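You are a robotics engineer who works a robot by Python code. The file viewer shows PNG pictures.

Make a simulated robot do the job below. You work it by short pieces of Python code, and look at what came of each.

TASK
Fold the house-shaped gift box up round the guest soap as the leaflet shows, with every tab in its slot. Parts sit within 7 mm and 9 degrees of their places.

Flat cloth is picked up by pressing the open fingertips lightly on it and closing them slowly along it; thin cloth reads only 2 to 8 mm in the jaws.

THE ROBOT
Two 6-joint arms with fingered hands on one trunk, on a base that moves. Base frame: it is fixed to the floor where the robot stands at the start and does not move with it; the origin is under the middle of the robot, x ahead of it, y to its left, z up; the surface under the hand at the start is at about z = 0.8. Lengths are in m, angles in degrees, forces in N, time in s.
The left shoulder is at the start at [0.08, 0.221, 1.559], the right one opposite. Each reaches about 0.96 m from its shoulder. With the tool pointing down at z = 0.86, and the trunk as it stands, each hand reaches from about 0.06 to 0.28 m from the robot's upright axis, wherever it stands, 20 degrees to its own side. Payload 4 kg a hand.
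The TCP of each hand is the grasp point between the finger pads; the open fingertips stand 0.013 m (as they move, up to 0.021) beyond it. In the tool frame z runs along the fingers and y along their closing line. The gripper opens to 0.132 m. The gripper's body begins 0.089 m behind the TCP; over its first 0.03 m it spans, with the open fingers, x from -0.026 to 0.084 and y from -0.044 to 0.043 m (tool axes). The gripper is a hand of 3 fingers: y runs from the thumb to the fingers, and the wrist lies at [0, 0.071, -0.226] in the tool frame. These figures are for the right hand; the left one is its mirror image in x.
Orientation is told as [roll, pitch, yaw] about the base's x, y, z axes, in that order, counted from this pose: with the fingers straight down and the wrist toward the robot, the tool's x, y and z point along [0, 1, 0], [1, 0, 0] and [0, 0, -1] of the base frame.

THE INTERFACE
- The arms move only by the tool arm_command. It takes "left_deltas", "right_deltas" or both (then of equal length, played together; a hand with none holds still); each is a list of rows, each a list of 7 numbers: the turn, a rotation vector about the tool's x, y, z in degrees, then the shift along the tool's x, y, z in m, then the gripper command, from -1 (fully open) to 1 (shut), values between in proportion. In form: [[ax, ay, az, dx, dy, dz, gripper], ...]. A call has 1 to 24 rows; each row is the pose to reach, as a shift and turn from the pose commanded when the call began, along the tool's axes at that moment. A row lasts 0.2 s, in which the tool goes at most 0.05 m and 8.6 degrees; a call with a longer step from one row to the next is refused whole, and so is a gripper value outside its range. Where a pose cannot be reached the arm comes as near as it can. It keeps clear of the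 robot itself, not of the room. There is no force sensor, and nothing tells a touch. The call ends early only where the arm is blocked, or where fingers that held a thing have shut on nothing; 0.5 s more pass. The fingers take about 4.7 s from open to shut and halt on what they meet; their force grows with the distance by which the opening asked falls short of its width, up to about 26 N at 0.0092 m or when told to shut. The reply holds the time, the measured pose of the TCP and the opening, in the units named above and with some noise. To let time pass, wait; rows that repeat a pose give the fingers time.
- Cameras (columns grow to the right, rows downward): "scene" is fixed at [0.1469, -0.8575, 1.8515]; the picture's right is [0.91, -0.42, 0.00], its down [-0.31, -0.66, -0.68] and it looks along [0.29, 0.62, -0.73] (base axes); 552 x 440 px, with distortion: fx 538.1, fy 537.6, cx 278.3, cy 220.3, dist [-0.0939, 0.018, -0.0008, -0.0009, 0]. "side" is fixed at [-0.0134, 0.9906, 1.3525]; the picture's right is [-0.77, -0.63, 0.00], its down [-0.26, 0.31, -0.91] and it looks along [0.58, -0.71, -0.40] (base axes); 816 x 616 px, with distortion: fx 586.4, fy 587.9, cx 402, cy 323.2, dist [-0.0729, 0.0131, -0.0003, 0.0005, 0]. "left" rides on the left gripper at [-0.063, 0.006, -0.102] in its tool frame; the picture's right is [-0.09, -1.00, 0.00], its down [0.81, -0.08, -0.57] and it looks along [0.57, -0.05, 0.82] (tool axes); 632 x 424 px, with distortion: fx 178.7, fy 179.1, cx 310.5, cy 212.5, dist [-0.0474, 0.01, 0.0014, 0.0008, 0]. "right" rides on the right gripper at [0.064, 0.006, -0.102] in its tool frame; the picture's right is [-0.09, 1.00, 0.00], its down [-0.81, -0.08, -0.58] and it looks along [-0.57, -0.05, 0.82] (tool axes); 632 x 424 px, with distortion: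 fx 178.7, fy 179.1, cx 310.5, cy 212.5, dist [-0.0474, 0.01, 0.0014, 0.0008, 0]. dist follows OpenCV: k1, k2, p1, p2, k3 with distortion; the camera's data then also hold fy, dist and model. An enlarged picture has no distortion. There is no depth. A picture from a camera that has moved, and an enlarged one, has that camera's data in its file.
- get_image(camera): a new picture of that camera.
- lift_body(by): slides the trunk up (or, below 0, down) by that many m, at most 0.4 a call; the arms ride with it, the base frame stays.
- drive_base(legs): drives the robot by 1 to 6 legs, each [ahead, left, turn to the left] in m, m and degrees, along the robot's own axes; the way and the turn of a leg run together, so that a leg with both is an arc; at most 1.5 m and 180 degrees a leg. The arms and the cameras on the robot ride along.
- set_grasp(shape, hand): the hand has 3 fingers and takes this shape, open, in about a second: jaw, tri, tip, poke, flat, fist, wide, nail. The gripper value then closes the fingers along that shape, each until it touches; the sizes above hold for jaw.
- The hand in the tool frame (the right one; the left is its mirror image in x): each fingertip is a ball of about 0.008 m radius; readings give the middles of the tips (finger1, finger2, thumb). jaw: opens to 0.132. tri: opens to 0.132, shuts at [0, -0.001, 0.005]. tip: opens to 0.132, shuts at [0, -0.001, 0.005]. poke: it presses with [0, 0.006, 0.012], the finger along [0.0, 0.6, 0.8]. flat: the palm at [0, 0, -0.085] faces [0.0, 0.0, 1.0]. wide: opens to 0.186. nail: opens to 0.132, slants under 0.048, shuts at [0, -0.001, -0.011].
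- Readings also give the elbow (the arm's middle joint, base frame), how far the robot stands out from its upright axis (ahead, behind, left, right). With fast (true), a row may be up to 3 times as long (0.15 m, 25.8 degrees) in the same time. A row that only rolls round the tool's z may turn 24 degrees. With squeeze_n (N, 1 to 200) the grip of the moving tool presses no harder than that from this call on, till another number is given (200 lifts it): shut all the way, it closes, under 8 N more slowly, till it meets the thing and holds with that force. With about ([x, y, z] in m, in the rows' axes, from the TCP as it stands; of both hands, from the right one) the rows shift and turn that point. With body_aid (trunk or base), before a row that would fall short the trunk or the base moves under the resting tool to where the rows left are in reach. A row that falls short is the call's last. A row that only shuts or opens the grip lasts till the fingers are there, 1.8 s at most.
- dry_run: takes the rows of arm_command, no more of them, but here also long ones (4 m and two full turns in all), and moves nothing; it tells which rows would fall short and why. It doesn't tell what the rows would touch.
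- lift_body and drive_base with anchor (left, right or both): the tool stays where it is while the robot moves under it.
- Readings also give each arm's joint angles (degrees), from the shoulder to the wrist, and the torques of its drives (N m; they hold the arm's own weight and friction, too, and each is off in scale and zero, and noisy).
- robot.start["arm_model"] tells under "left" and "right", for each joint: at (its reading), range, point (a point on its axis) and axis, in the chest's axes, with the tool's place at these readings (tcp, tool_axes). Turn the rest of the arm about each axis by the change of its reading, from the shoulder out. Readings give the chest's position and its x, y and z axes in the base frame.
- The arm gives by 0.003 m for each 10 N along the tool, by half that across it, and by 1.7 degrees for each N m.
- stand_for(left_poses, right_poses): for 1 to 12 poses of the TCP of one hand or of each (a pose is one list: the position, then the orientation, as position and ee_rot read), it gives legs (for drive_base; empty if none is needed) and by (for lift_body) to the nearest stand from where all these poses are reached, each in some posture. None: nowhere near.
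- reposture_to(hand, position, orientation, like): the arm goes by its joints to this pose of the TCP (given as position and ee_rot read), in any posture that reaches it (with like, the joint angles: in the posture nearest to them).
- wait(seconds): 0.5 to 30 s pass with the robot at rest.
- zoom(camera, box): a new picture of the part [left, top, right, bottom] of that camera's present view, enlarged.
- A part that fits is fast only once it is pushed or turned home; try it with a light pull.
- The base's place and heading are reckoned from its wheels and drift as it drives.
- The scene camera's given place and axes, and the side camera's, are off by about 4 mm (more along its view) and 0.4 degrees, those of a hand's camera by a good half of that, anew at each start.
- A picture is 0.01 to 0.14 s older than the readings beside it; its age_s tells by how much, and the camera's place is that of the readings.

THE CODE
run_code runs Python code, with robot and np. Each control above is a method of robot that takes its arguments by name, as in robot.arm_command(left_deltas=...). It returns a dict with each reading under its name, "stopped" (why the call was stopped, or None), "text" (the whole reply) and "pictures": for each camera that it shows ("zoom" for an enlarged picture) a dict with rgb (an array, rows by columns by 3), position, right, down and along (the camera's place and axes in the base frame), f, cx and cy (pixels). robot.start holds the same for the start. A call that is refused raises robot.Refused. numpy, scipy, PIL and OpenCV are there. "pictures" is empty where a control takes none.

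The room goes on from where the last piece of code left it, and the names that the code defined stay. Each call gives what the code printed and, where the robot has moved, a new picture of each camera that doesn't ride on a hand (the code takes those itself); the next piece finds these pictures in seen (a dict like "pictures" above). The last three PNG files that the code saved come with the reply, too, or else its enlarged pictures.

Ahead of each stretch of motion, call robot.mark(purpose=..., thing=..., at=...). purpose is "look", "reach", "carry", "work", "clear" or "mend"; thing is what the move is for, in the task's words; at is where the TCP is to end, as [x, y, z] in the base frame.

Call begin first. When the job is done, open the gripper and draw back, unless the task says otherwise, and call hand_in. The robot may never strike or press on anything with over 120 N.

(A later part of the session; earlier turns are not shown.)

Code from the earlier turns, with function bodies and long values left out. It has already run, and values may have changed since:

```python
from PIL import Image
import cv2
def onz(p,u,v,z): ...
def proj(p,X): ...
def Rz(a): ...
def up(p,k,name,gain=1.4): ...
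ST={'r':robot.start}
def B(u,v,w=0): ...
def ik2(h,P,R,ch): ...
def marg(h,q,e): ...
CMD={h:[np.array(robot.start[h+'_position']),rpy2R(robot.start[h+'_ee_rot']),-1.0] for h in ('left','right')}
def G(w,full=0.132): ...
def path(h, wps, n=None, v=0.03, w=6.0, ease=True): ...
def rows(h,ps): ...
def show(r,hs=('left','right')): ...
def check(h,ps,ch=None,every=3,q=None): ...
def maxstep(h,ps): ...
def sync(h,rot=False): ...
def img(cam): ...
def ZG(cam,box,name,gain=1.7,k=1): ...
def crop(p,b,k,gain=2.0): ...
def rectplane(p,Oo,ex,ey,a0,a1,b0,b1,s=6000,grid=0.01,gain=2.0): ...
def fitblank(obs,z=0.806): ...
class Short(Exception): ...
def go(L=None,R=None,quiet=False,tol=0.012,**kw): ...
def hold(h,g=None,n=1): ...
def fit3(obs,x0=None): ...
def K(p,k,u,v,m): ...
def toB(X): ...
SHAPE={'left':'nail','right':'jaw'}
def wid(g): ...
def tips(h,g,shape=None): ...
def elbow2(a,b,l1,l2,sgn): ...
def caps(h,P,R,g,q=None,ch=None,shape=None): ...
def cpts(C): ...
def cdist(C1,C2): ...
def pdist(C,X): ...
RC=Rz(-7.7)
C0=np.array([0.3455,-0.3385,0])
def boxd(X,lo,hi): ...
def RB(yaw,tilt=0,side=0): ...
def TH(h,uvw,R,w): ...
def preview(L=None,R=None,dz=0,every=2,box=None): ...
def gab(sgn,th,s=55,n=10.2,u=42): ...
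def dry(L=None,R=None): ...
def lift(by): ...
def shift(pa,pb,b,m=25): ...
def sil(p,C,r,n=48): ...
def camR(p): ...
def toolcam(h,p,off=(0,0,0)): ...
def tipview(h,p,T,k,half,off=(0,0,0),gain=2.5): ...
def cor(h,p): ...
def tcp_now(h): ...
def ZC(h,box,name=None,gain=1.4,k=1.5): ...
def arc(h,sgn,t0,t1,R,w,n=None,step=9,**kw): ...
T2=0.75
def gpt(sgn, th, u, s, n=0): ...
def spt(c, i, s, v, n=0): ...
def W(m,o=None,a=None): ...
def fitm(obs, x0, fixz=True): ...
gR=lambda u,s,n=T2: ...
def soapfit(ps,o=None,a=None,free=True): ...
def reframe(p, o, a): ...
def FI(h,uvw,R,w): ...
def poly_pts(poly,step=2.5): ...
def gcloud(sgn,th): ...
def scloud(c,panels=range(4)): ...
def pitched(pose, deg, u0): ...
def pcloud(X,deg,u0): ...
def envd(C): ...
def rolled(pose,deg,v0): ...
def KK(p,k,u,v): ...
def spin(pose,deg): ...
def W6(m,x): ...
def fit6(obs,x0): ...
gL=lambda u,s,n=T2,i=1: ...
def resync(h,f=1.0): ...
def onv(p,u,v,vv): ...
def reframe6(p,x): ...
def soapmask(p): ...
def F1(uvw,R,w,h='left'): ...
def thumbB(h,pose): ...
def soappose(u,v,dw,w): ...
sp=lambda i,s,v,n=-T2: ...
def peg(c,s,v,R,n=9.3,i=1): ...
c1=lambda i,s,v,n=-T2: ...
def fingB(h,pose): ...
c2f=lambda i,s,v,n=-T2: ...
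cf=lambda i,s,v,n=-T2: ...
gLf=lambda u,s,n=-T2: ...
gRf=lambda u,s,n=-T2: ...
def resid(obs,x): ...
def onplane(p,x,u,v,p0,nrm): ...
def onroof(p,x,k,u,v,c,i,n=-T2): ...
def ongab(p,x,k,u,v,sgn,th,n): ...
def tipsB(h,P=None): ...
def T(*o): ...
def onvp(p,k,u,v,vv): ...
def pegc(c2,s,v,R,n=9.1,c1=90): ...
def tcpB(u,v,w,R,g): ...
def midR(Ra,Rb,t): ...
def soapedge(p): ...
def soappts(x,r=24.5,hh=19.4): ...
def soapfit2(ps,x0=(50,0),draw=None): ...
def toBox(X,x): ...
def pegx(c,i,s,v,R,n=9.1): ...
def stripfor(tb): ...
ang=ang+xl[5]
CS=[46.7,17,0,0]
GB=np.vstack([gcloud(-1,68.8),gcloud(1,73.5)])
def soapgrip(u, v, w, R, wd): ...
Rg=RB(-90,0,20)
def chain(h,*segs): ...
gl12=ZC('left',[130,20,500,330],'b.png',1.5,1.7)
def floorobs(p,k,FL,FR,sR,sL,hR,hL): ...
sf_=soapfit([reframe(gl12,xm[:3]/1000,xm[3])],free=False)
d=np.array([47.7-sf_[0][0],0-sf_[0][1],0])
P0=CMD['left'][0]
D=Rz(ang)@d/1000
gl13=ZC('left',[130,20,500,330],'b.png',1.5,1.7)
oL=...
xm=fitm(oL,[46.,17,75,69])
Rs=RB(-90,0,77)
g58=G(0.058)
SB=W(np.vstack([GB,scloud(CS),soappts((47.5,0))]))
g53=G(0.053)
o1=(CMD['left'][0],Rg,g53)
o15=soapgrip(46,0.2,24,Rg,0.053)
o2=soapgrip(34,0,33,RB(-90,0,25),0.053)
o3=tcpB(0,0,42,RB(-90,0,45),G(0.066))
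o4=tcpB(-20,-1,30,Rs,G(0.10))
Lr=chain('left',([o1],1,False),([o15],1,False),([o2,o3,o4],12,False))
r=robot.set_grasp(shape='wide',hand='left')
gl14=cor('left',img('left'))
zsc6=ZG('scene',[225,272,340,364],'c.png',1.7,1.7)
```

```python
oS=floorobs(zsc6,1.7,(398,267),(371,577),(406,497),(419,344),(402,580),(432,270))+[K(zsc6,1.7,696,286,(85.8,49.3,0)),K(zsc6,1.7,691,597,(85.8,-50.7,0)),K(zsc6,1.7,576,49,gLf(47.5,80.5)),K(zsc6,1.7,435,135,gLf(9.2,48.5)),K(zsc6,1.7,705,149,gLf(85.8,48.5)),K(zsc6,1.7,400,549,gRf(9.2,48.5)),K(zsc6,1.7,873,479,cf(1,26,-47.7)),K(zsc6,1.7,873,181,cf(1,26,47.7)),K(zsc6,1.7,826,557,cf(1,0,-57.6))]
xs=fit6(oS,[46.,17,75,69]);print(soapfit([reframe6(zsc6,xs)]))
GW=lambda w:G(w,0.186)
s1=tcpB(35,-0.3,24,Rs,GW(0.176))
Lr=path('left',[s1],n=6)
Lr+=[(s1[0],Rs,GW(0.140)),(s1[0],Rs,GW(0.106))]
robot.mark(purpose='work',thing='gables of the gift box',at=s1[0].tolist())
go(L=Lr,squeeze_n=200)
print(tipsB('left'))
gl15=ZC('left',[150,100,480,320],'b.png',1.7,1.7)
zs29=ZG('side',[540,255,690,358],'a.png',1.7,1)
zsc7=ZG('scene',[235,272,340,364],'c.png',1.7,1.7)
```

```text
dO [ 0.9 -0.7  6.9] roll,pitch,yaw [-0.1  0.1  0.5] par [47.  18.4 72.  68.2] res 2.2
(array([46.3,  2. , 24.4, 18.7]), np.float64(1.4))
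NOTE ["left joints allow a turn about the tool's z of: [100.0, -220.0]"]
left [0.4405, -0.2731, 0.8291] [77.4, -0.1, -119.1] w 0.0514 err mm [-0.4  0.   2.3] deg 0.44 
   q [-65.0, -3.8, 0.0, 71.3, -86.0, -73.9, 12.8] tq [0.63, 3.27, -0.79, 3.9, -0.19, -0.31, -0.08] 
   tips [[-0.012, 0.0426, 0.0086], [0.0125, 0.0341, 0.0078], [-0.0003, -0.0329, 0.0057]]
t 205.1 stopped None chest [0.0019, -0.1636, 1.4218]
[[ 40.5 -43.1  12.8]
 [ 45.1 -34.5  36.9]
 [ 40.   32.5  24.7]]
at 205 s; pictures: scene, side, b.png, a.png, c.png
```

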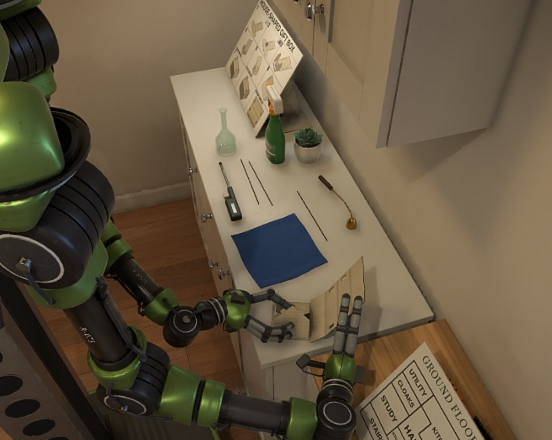

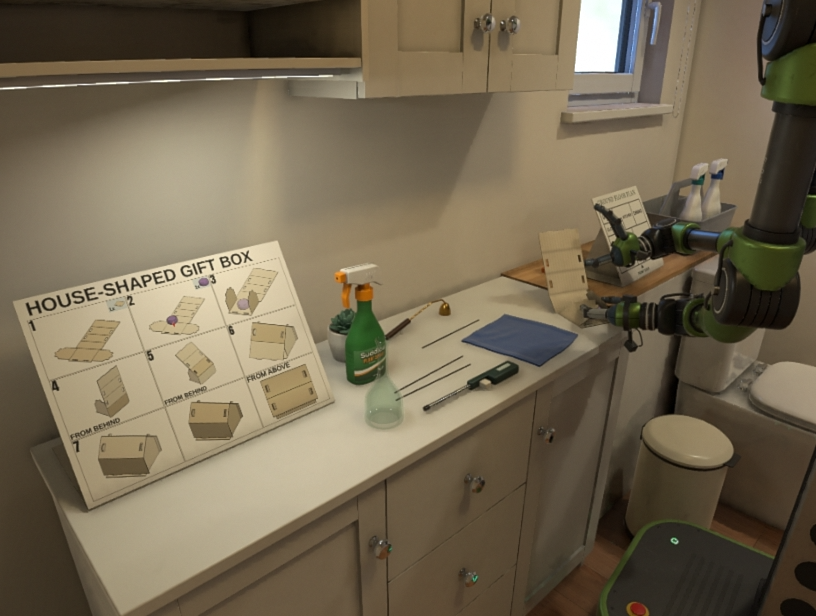

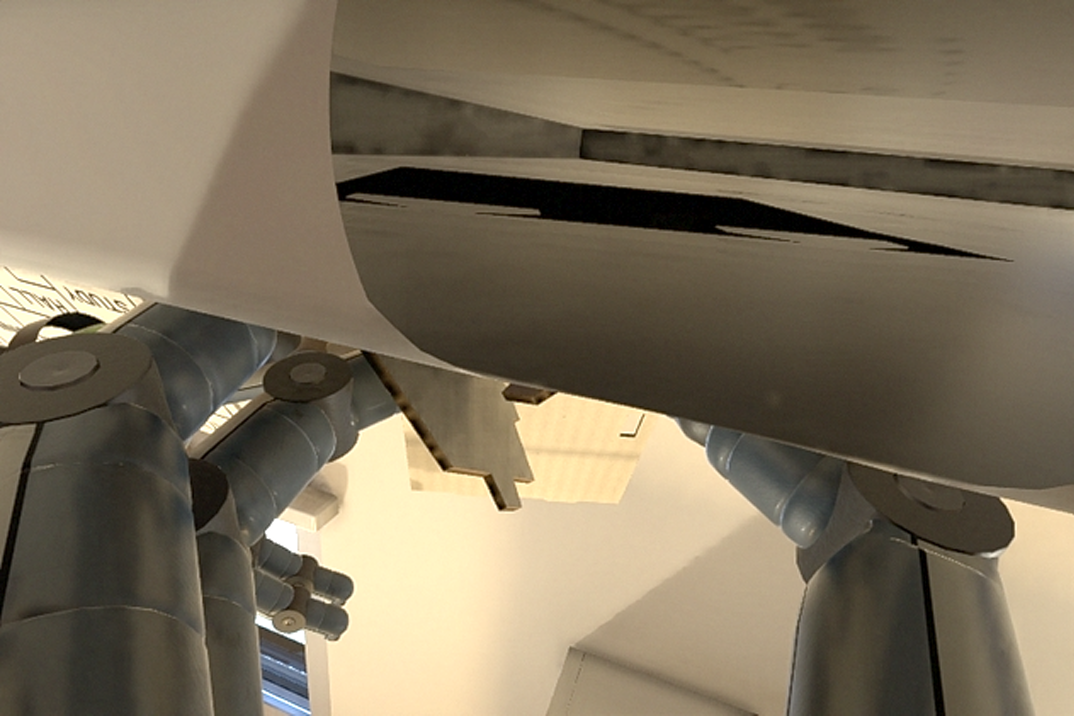

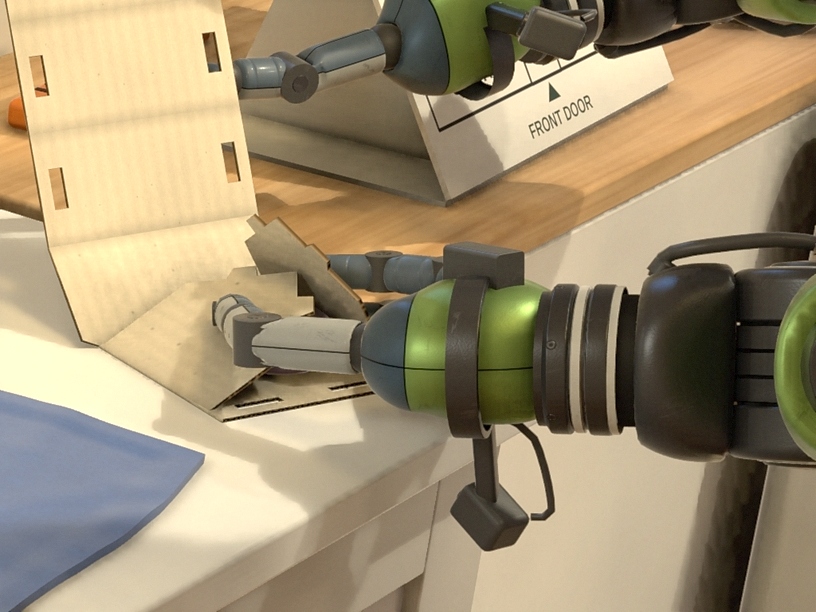

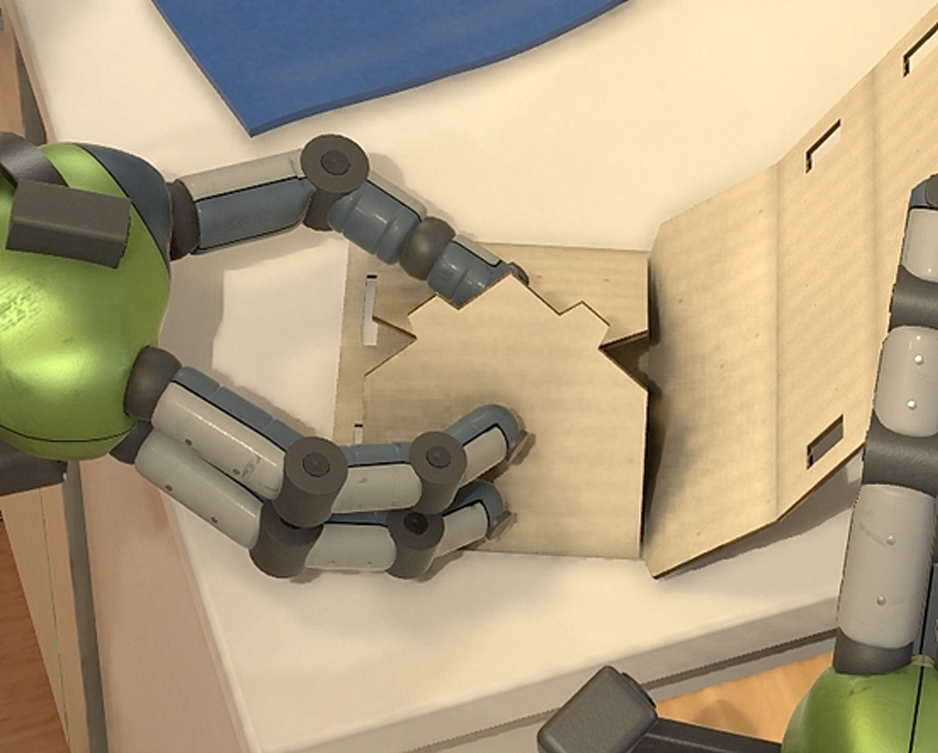

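```python
print(ST['r']['text'][:900]);print(CMD['left'][2],r['time_s'])
zs30=ZG('side',[555,285,625,338],'a.png',2.2,1.2)
prr=cor('right',img('right'));up(prr,1.7,'b.png')
zsc8=ZG('scene',[262,290,330,350],'c.png',1.7,1.7)
```

```text
time_s: 205.1
left_position: [0.4405, -0.2731, 0.8291]
left_ee_rot: [77.4, -0.1, -119.1]
left_gripper_width: 0.0514
left_shape: wide
left_fingertips: [[-0.012, 0.0426, 0.0086], [0.0125, 0.0341, 0.0078], [-0.0003, -0.0329, 0.0057]]
left_joint angles: [-65.0, -3.8, 0.0, 71.3, -86.0, -73.9, 12.8]
left_joint torques: [0.63, 3.27, -0.79, 3.9, -0.19, -0.31, -0.08]
left_elbow: [0.0861, 0.0461, 1.0456]
right_position: [0.5207, -0.3852, 0.9593]
right_ee_rot: [179.3, -69.9, -126.7]
right_gripper_width: 0.1307
right_shape: jaw
right_fingertips: [[0.0122, 0.0741, 0.005], [-0.0118, 0.0736, 0.0057], [0.0, -0.0746, 0.0041]]
right_joint angles: [32.7, -2.6, 0.0, 82.7, 71.1, -82.4, -97.7]
right_joint torques: [0.34, 6.73, -1.23, 7.36, 0.93, -0.21, 0.0]
right_elbow: [0.0989, -0.3956, 1.0465]
left joints allow a turn about the tool's z of: [100.0, -220.0]
trunk travel left (down, up): [-0.674, 0.166]
robot
-0.13978494623655902 201.6
at 205 s; pictures: a.png, b.png, c.png
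```

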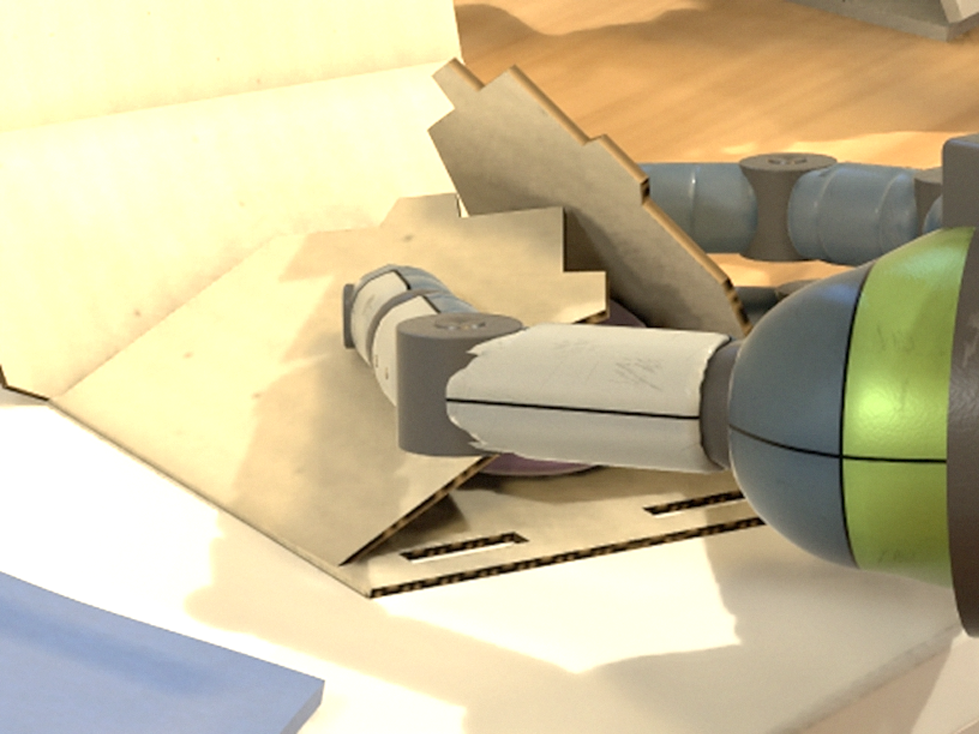

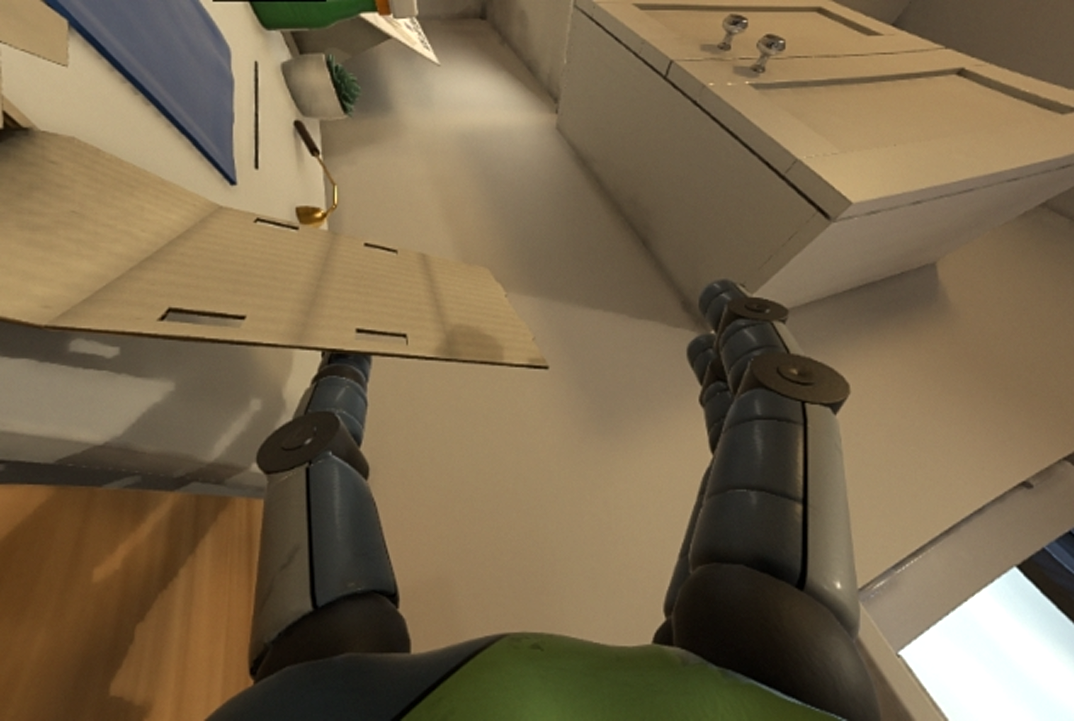

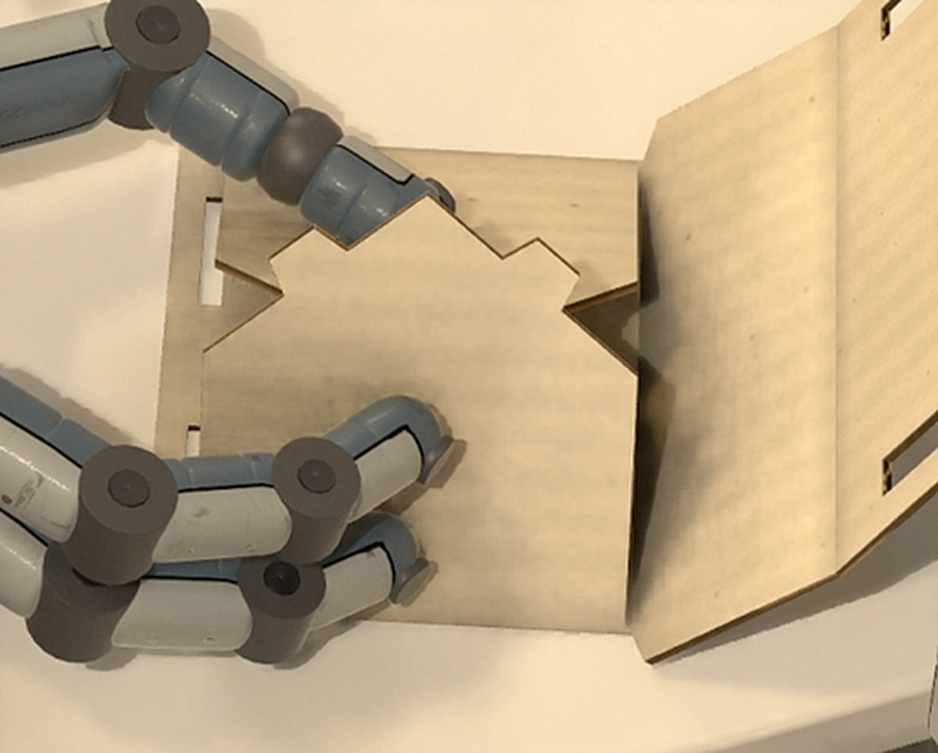

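```python
oS2=[K(zsc8,1.7,179,146,(0,50,0)),K(zsc8,1.7,210,251,(7.75,25,0)),K(zsc8,1.7,637,160,(85.8,50.4,0)),K(zsc8,1.7,624,632,(85.8,-50.7,0)),K(zsc8,1.7,650,659,cf(0,0,-57.6)),K(zsc8,1.7,835,573,cf(1,0,-57.6)),K(zsc8,1.7,838,30,cf(1,0,57.6)),
 K(zsc8,1.7,216,260,gLf(9.2,48.5,T2)),K(zsc8,1.7,637,281,gLf(85.8,48.5,T2)),K(zsc8,1.7,205,352,gRf(9.2,48.5,T2)),K(zsc8,1.7,637,376,gRf(85.8,48.5,T2)),K(zsc8,1.7,428,196,gRf(47.5,80.5,T2)),K(zsc7,1.7,825,441,cf(1,26,-47.7)),K(zsc7,1.7,823,145,cf(1,26,47.7))]
oS2=[(reframe6(p,xs),u,v,m) for p,u,v,m in oS2]
x2=fitm(oS2,[46.,17,150,115])
oD=[K(zs30,1.2,371,592,(0,50,0)),K(zs30,1.2,465,546,(7.75,25,0)),K(zs30,1.2,700,503,(7.75,-25,0)),K(zs30,1.2,339,566,(9.2,50.4,0)),K(zs30,1.2,48,401,(85.8,50.4,0)),K(zs30,1.2,563,208,gLf(47.5,80.5,T2)),K(zs30,1.2,455,194,gLf(67.3,73,T2)),K(zs30,1.2,606,271,gLf(27.7,73,T2)),K(zs30,1.2,274,238,gLf(85.8,48.5,T2)),K(zs30,1.2,511,68,gRf(47.5,80.5)),K(zs30,1.2,429,131,gRf(85.8,48.5)),K(zs30,1.2,722,283,gRf(9.2,48.5))]
xd=fit6(oD,[46.,17,150,115]);resid(oD,xd)
q=reframe6(zs30,xd)
im=(255*np.clip(cv2.resize(zs30['rgb'],None,fx=1.2,fy=1.2)/255*2.6,0,1)**0.7).astype(np.uint8)
for c_,col in (((47.5,0),(255,0,0)),((47.5,-14),(0,160,0))):
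    hl=cv2.convexHull((proj(q,W(soappts(c_)))*1.2).astype(np.float32));cv2.polylines(im,[hl.round().astype(np.int32)],True,col,1)
Image.fromarray(im).save('a.png')
```

```text
dO [-2.5 11.8 -2.2] ang -28.46 par [ 45.8  20.2 151.1 125.4] res 10.8
dO [-11.4  16.1   9. ] roll,pitch,yaw [ 0.2 -0.2  0.8] par [ 641.7 1701.9  150.9  123.4] res 6.8
[ 0.6 -3.4] [0.3 0.9] [ 6.8 -0.7] [-4.2  0.7] [ 3.9 -2.6] [-2.2  0.5] [-3.7 -0. ] [-2.2  3.1] [-1.9  0. ] [-0.1  2.2] [-0.6 -1.6] [3.2 0.7]
at 205 s; pictures: a.png
```

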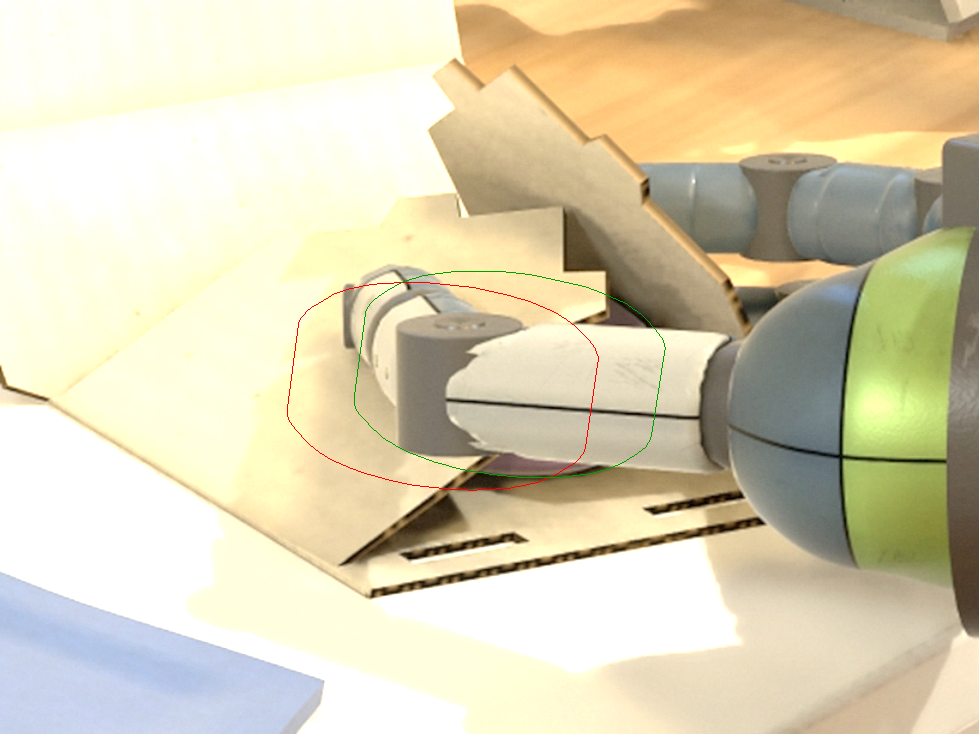

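```python
robot.mark(purpose='mend',thing='gables of the gift box',at=B(33,4,25).tolist())
t0=ST['r']['time_s']
go(L=[(CMD['left'][0],Rs,GW(0.116))])
print(tipsB('left'))
zs31=ZG('side',[540,265,650,348],'a.png',1.7,1.2)
zsc9=ZG('scene',[248,280,340,356],'c.png',1.7,1.7)
```

```text
NOTE ["left joints allow a turn about the tool's z of: [100.0, -220.0]"]
left [0.4412, -0.2705, 0.8276] [77.3, -0.1, -118.9] w 0.117 err mm [0.3 2.6 0.8] deg 0.48 
   q [-65.0, -3.8, 0.0, 71.2, -86.0, -73.9, 12.7] tq [0.4, 4.12, -0.62, 6.0, -0.63, -0.18, 0.31] 
   tips [[-0.0123, 0.0658, 0.005], [0.0123, 0.0663, 0.0056], [0.0002, -0.0681, 0.0036]]
t 206.4 stopped None chest [0.0019, -0.1635, 1.4217]
[[ 36.6 -63.7  11.8]
 [ 42.6 -64.1  35.7]
 [ 37.1  70.3  24.1]]
at 206 s; pictures: scene, side, a.png, c.png
```

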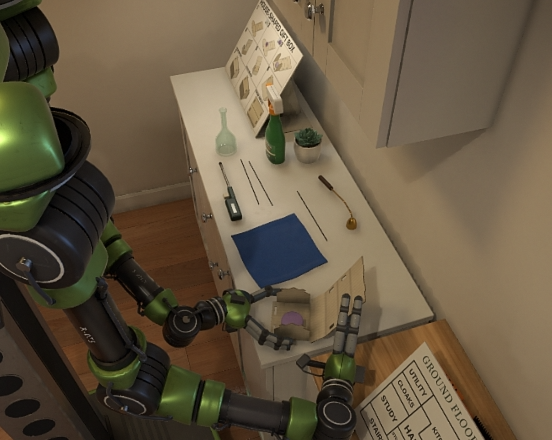

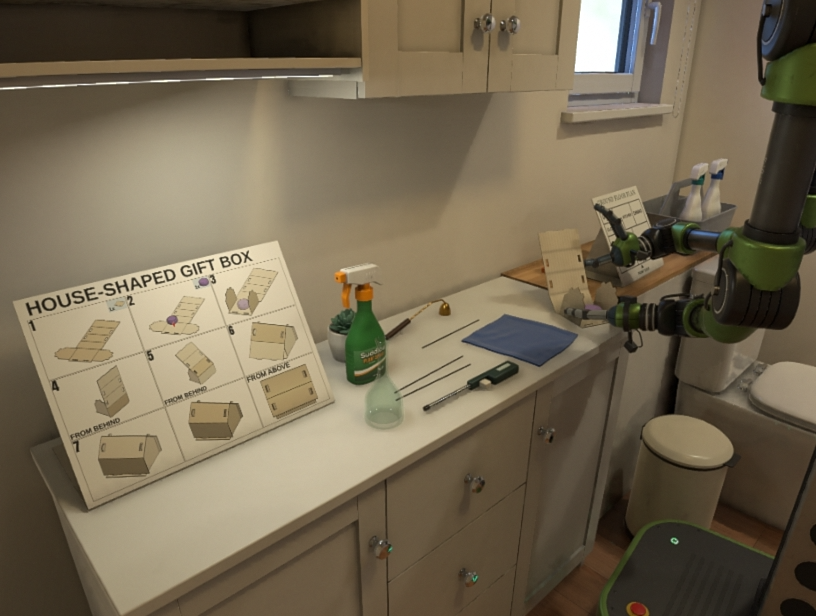

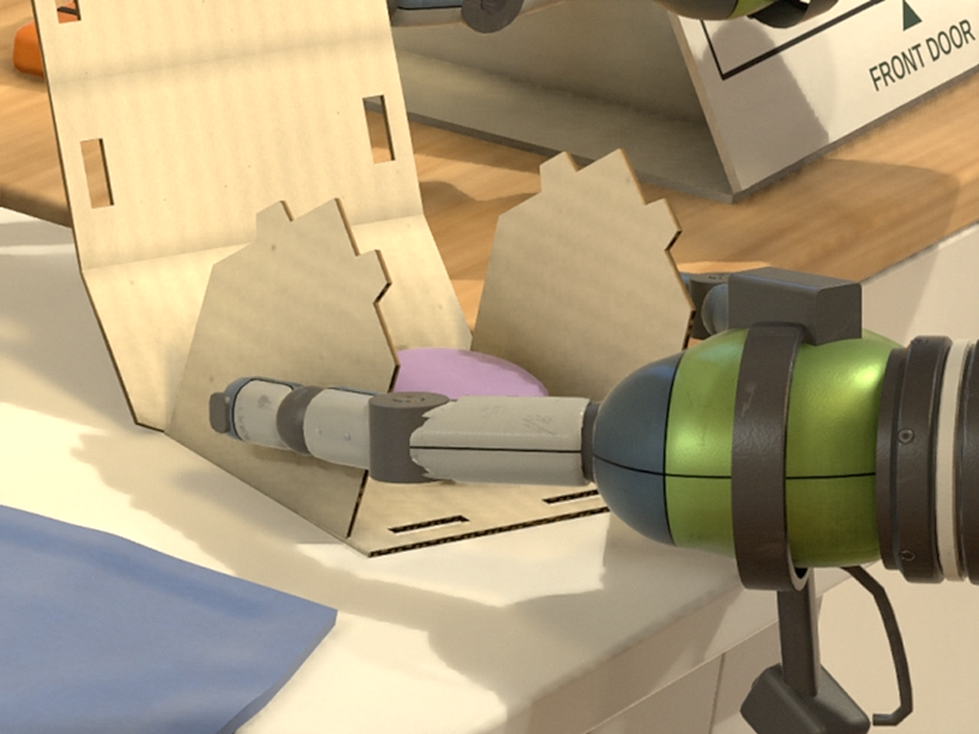

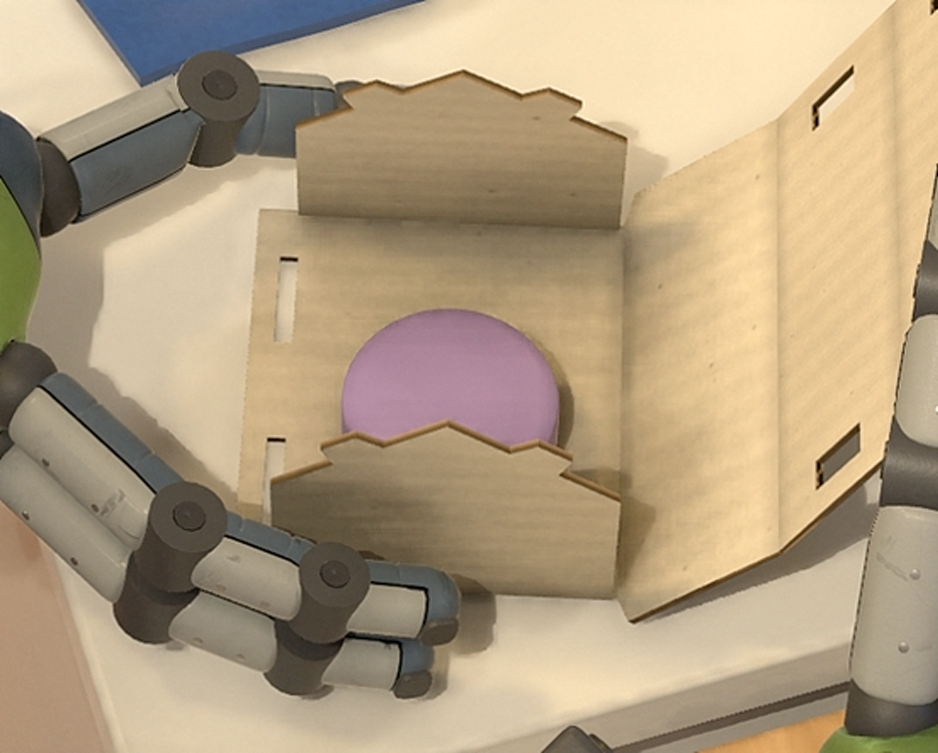

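```python
gLo=lambda u,s,n=-T2:(lambda x:gpt(1,x[0],u,s,n))
gRo=lambda u,s,n=-T2:(lambda x:gpt(-1,x[1],u,s,n))
oS3=[K(zsc9,1.7,259,209,(0,50,0)),K(zsc9,1.7,286,300,(7.75,25,0)),K(zsc9,1.7,299,214,(9.2,49.3,0)),K(zsc9,1.7,619,228,(85.8,49.3,0)),K(zsc9,1.7,612,598,(85.8,-50.7,0)),K(zsc9,1.7,632,620,cf(0,0,-57.6)),K(zsc9,1.7,779,551,cf(1,0,-57.6)),K(zsc9,1.7,777,121,cf(1,0,57.6)),K(zsc9,1.7,838,456,cf(1,26,-47.7)),K(zsc9,1.7,833,97,cf(1,26,47.7)),
 K(zsc9,1.7,296,131,gLf(9.2,48.5)),K(zsc9,1.7,627,143,gLf(85.8,48.5)),K(zsc9,1.7,464,76,gLf(47.5,80.5)),K(zsc9,1.7,271,484,gRf(9.2,48.5,T2)),K(zsc9,1.7,620,502,gRf(85.8,48.5,T2)),K(zsc9,1.7,448,428,gRf(47.5,80.5,T2))]
x3=fit6(oS3,[46.,17,95,90]);resid(oS3,x3)
x3m=fitm([(reframe6(p,xs),u,v,m) for p,u,v,m in oS3],[46.,17,95,90])
oD=[K(zs31,1.2,371,553,(0,50,0)),K(zs31,1.2,429,524,(7.75,25,0)),K(zs31,1.2,347,536,(9.2,50.7,0)),K(zs31,1.2,168,433,(85.8,50.7,0)),K(zs31,1.2,333,199,gLo(47.5,80.5,T2)),K(zs31,1.2,213,266,gLo(85.8,48.5,T2)),K(zs31,1.2,395,365,gLo(9.2,48.5,T2)),K(zs31,1.2,619,150,gRo(47.5,80.5)),K(zs31,1.2,500,215,gRo(85.8,48.5)),K(zs31,1.2,691,310,gRo(9.2,48.5)),K(zs31,1.2,541,500,(10,-13,0))]
xd=fit6(oD,[95,90.]);resid(oD,xd)
print(soapfit2([reframe6(zsc9,x3)],(47,-13),'a.png'))
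zs32=ZG('side',[553,280,623,335],'b.png',1.7,1.3)
```

```text
dO [-1.5 14.3 -1.2] roll,pitch,yaw [ 0.2 -0.3  1.4] par [ 45.3  19.3 100.2  85.1] res 8.7
[1.4 0.8] [ 1.2 -0.1] [0.3 0.2] [ 0.5 -0.6] [ 1.6 -0.6] [-8.7  2.8] [ 1.7 -0.9] [ 0.1 -1.3] [ 0.6 -0.4] [-0.5 -0.3] [ 0.  -0.5] [-0.1  0. ] [-0.9  0.3] [1.  1.9] [ 1.3 -0.2] [ 0.4 -0.9] 
dO [-2.5 10.9 -1.4] ang -28.42 par [ 45.9  19.4 100.7  84.9] res 8.9
dO [-7.5 11.8  7.2] roll,pitch,yaw [-0.2  0.   0.8] par [100.2  85. ] res 1.8
[-0.2 -1.8] [0.8 0.3] [-0.9  1.6] [-0.2 -1. ] [0.3 0.5] [-0.5  0.3] [0.  0.5] [-0.4 -0.5] [-0.1  0.9] [0.8 0.4] [ 0.4 -1.2] 
(array([ 46.9, -11.6]), np.float64(0.68))
at 206 s; pictures: a.png, b.png
```

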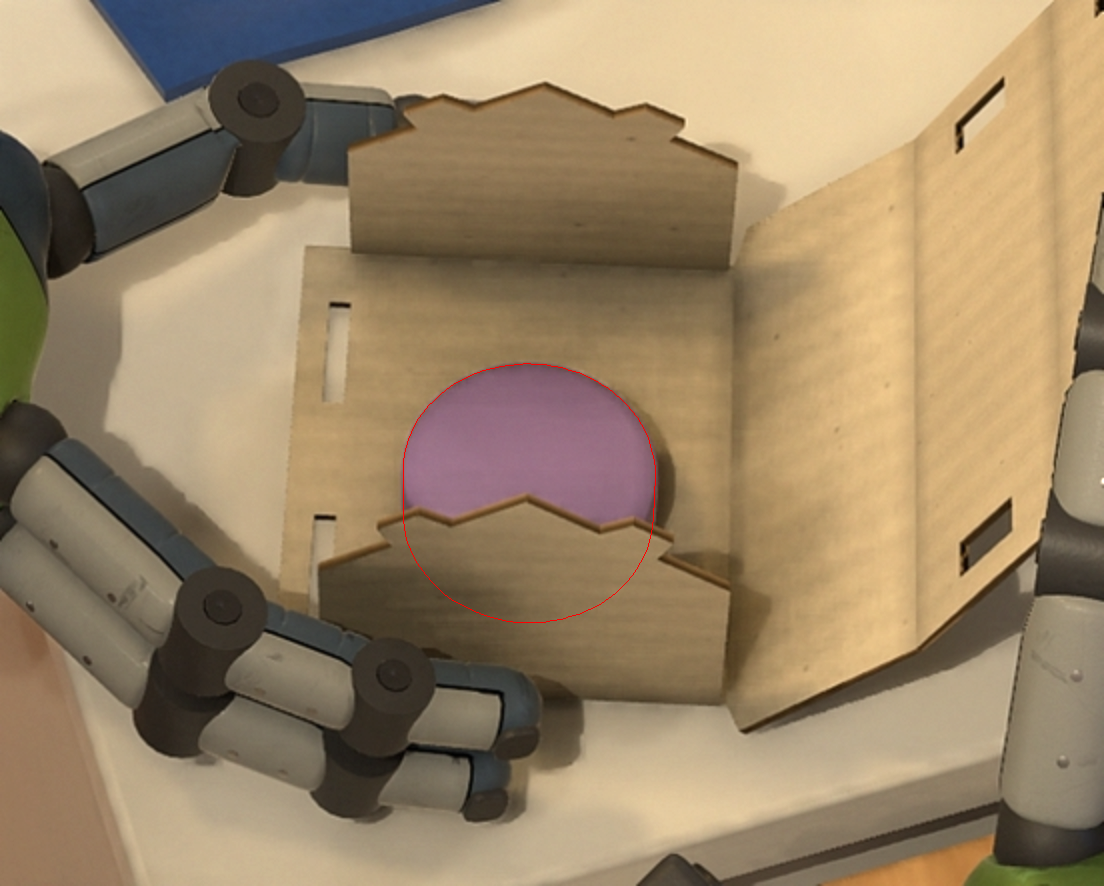

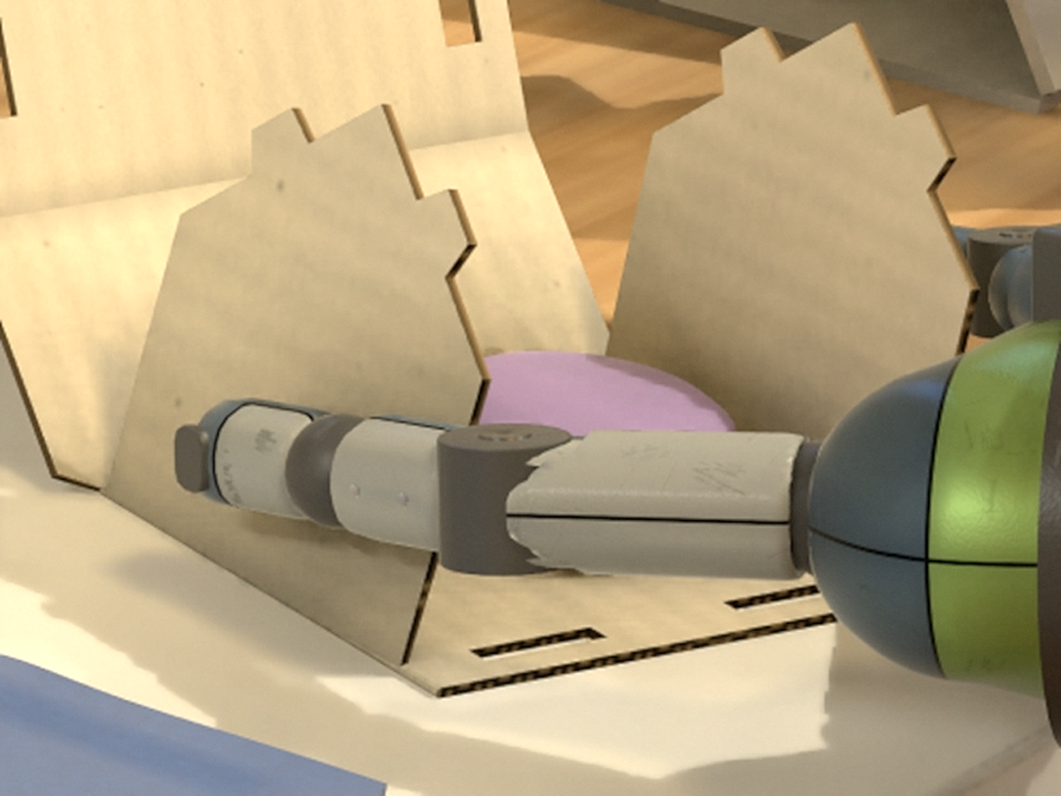

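```python
O=B(-2.3,10.3,0).copy();ang=-28.2;print(O,ang,tipsB('left'),tipsB('right')[2])
CMDL_j=lambda:(CMD['left'][0],CMD['left'][1],G(min(0.132,(1-CMD['left'][2])/2*0.186)))
RE=np.array([0.0005,0.0,0.0018])
def THc(uvw,R): p=TH('right',uvw,R,0.132);return (p[0]-RE,p[1],p[2])
def gfold(th,s=64,u=43,dv=0,R=None): return THc(gpt(-1,th,u,s,9.1)+[0,dv,0],R)
a1=THc((140,-74,88),RB(84,102));a2=THc((85,-82,76),RB(88,90));a3=gfold(85,dv=-5,R=RB(90,80))
Rr=path('right',[a1,a2,a3],n=11)
BX=W(np.vstack([gcloud(-1,85),gcloud(1,100),scloud([46,18,0,0])]))
preview([CMDL_j()]*11,Rr,every=1,box=BX);print(maxstep('right',Rr));dry(R=Rr)
preview([CMDL_j()]*2,[gfold(115,R=RB(90,80)),gfold(145,R=RB(90,80),dv=4)],every=1,box=W(np.vstack([gcloud(1,100),scloud([46,18,0,0])])))
```

```text
[ 0.4135 -0.2457  0.8028] -28.2 [[ 37.5 -74.7  11.8]
 [ 43.5 -75.2  35.7]
 [ 40.5  59.2  24.1]] [164.7 -43.1  87.8]
0 L[ 71. -86. -74.  12.] e0 R[ 84.  70. -83. -97.] e0 LR(105, fing, thumbp) L((4.2), fing, counter) R((65.6), body, ledge) sign38 boxL((-2.2), thumb) boxR((3.2), thumb)
1 L[ 71. -86. -74.  12.] e0 R[ 86.  67. -86. -96.] e0 LR(104, fing, thumbp) L((4.2), fing, counter) R((71.1), body, ledge) sign41 boxL((-2.2), thumb) boxR((-0.8), thumb)
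2 L[ 71. -86. -74.  12.] e0 R[ 90.  64. -89. -95.] e0 LR(97, fing, thumb) L((4.2), fing, counter) R((78.3), body, ledge) sign49 boxL((-2.2), thumb) boxR((2.6), thumb)
3 L[ 71. -86. -74.  12.] e0 R[ 93.  60. -91. -94.] e0 LR(86, fing, thumb) L((4.2), fing, counter) R((77.9), thumb, ledge) sign60 boxL((-2.2), thumb) boxR((14.8), thumb)
4 L[ 71. -86. -74.  12.] e0 R[ 97.  57. -93. -93.] e0 LR(71, fing, thumb) L((4.2), fing, counter) R((74.9), thumb, ledge) sign73 boxL((-2.2), thumb) boxR((25.6), thumb)
5 L[ 71. -86. -74.  12.] e0 R[101.  53. -94. -92.] e0 LR(55, fing, thumb) L((4.2), fing, counter) R((71.1), thumb, ledge) sign87 boxL((-2.2), thumb) boxR((31.0), thumb)
6 L[ 71. -86. -74.  12.] e0 R[104.  50. -95. -91.] e0 LR(40, fing, thumb) L((4.2), fing, counter) R((67.1), thumb, counter) sign101 boxL((-2.2), thumb) boxR((20.6), thumb)
7 L[ 71. -86. -74.  12.] e0 R[107.  47. -95. -89.] e0 LR(27, fing, thumb) L((4.2), fing, counter) R((62.7), thumb, counter) sign114 boxL((-2.2), thumb) boxR((15.2), thumb)
8 L[ 71. -86. -74.  12.] e0 R[110.  43. -94. -87.] e0 LR(16, fing, thumb) L((4.2), fing, counter) R((57.8), thumb, counter) sign128 boxL((-2.2), thumb) boxR((11.0), thumb)
9 L[ 71. -86. -74.  12.] e0 R[112.  41. -93. -86.] e0 LR(10, fing, thumb) L((4.2), fing, counter) R((54.1), thumb, counter) sign137 boxL((-2.2), thumb) boxR((7.0), thumb)
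10 L[ 71. -86. -74.  12.] e0 R[113.  40. -93. -85.] e0 LR(8, fing, thumb) L((4.2), fing, counter) R((52.9), thumb, counter) sign141 boxL((-2.2), thumb) boxR((5.5), thumb)
(np.float64(0.01792348382298754), np.float64(3.5690255603354935))
0 L[ 71. -86. -74.  12.] e0 R[112.  39. -88. -79.] e0 LR(26, fingm, thumb) L((4.2), fing, counter) R((51.8), thumb, counter) sign150 boxL((-2.2), thumb) boxR((60.8), thumb)
1 L[ 71. -86. -74.  12.] e0 R[108.  38. -82. -75.] e0 LR(25, fingm, thumbp) L((4.2), fing, counter) R((34.1), thumb, counter) sign154 boxL((-2.2), thumb) boxR((31.9), thumb)
at 206 s; pictures: scene, side
```

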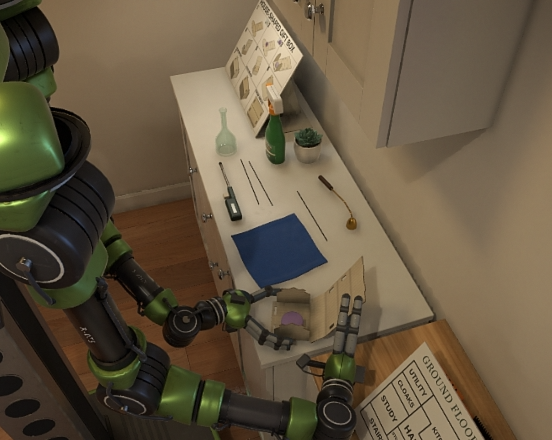

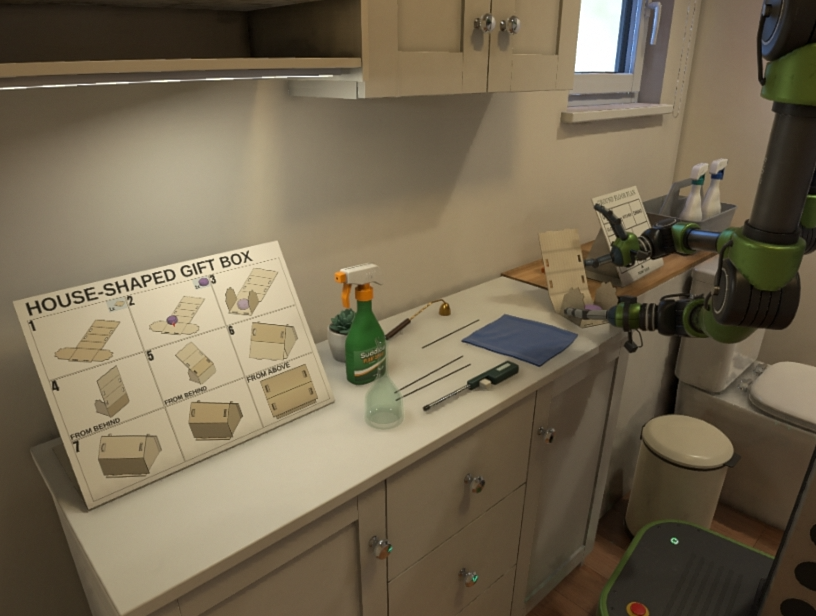

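```python
Rf=RB(90,80)
a0=THc((163,-69,87),RB(82,106));a1=THc((135,-80,84),RB(84,101))
Rr=chain('right',([a0,a1,a2,a3],12,True),([gfold(100,R=Rf),gfold(115,dv=2,R=Rf),gfold(130,dv=3,R=Rf)],8,True))
print([pdist(caps('right',p_[0]+RE,p_[1],p_[2]),BX)[0] for p_ in Rr[:12]],maxstep('right',Rr))
assert min(pdist(caps('right',p_[0]+RE,p_[1],p_[2]),BX)[0] for p_ in Rr[:12])>2
dry(R=Rr)
robot.mark(purpose='mend',thing='right gable of the gift box',at=Rr[-1][0].tolist())
go(R=Rr)
print(tipsB('left'),tipsB('right')[2])
zs33=ZG('side',[553,280,623,335],'a.png',1.9,1.3)
gr8=ZC('right',[0,0,330,330],'b.png',1.6,1.7)
zsc10=ZG('scene',[248,280,340,356],'c.png',1.7,1.7)
```

```text
[np.float64(5.7), np.float64(8.6), np.float64(8.6), np.float64(14.2), np.float64(23.2), np.float64(32.2), np.float64(26.5), np.float64(18.8), np.float64(13.3), np.float64(9.4), np.float64(6.3), np.float64(5.1)] (np.float64(0.017919856655723005), np.float64(3.2793756447158886))
NOTE ["right joints allow a turn about the tool's z of: [60.0, -80.0]"]
right [0.4489, -0.2714, 0.9288] [0.0, -79.9, 61.8] w 0.1307 err mm [-0.2 -2.  -0.4] deg 0.1 
   q [15.0, -16.0, 0.0, 110.3, 38.9, -84.8, -77.0] tq [-0.6, 3.24, -1.11, 7.9, 0.65, 0.12, 0.09] 
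   tips [[0.0122, 0.0741, 0.005], [-0.0118, 0.0736, 0.0057], [0.0, -0.0746, 0.0041]]
t 210.9 stopped None chest [0.0016, -0.1632, 1.4218]
[[ 37.5 -74.5  11.8]
 [ 43.5 -75.1  35.7]
 [ 40.5  58.5  23.7]] [ 43.3 -15.   51.8]
at 211 s; pictures: scene, side, a.png, b.png, c.png
```

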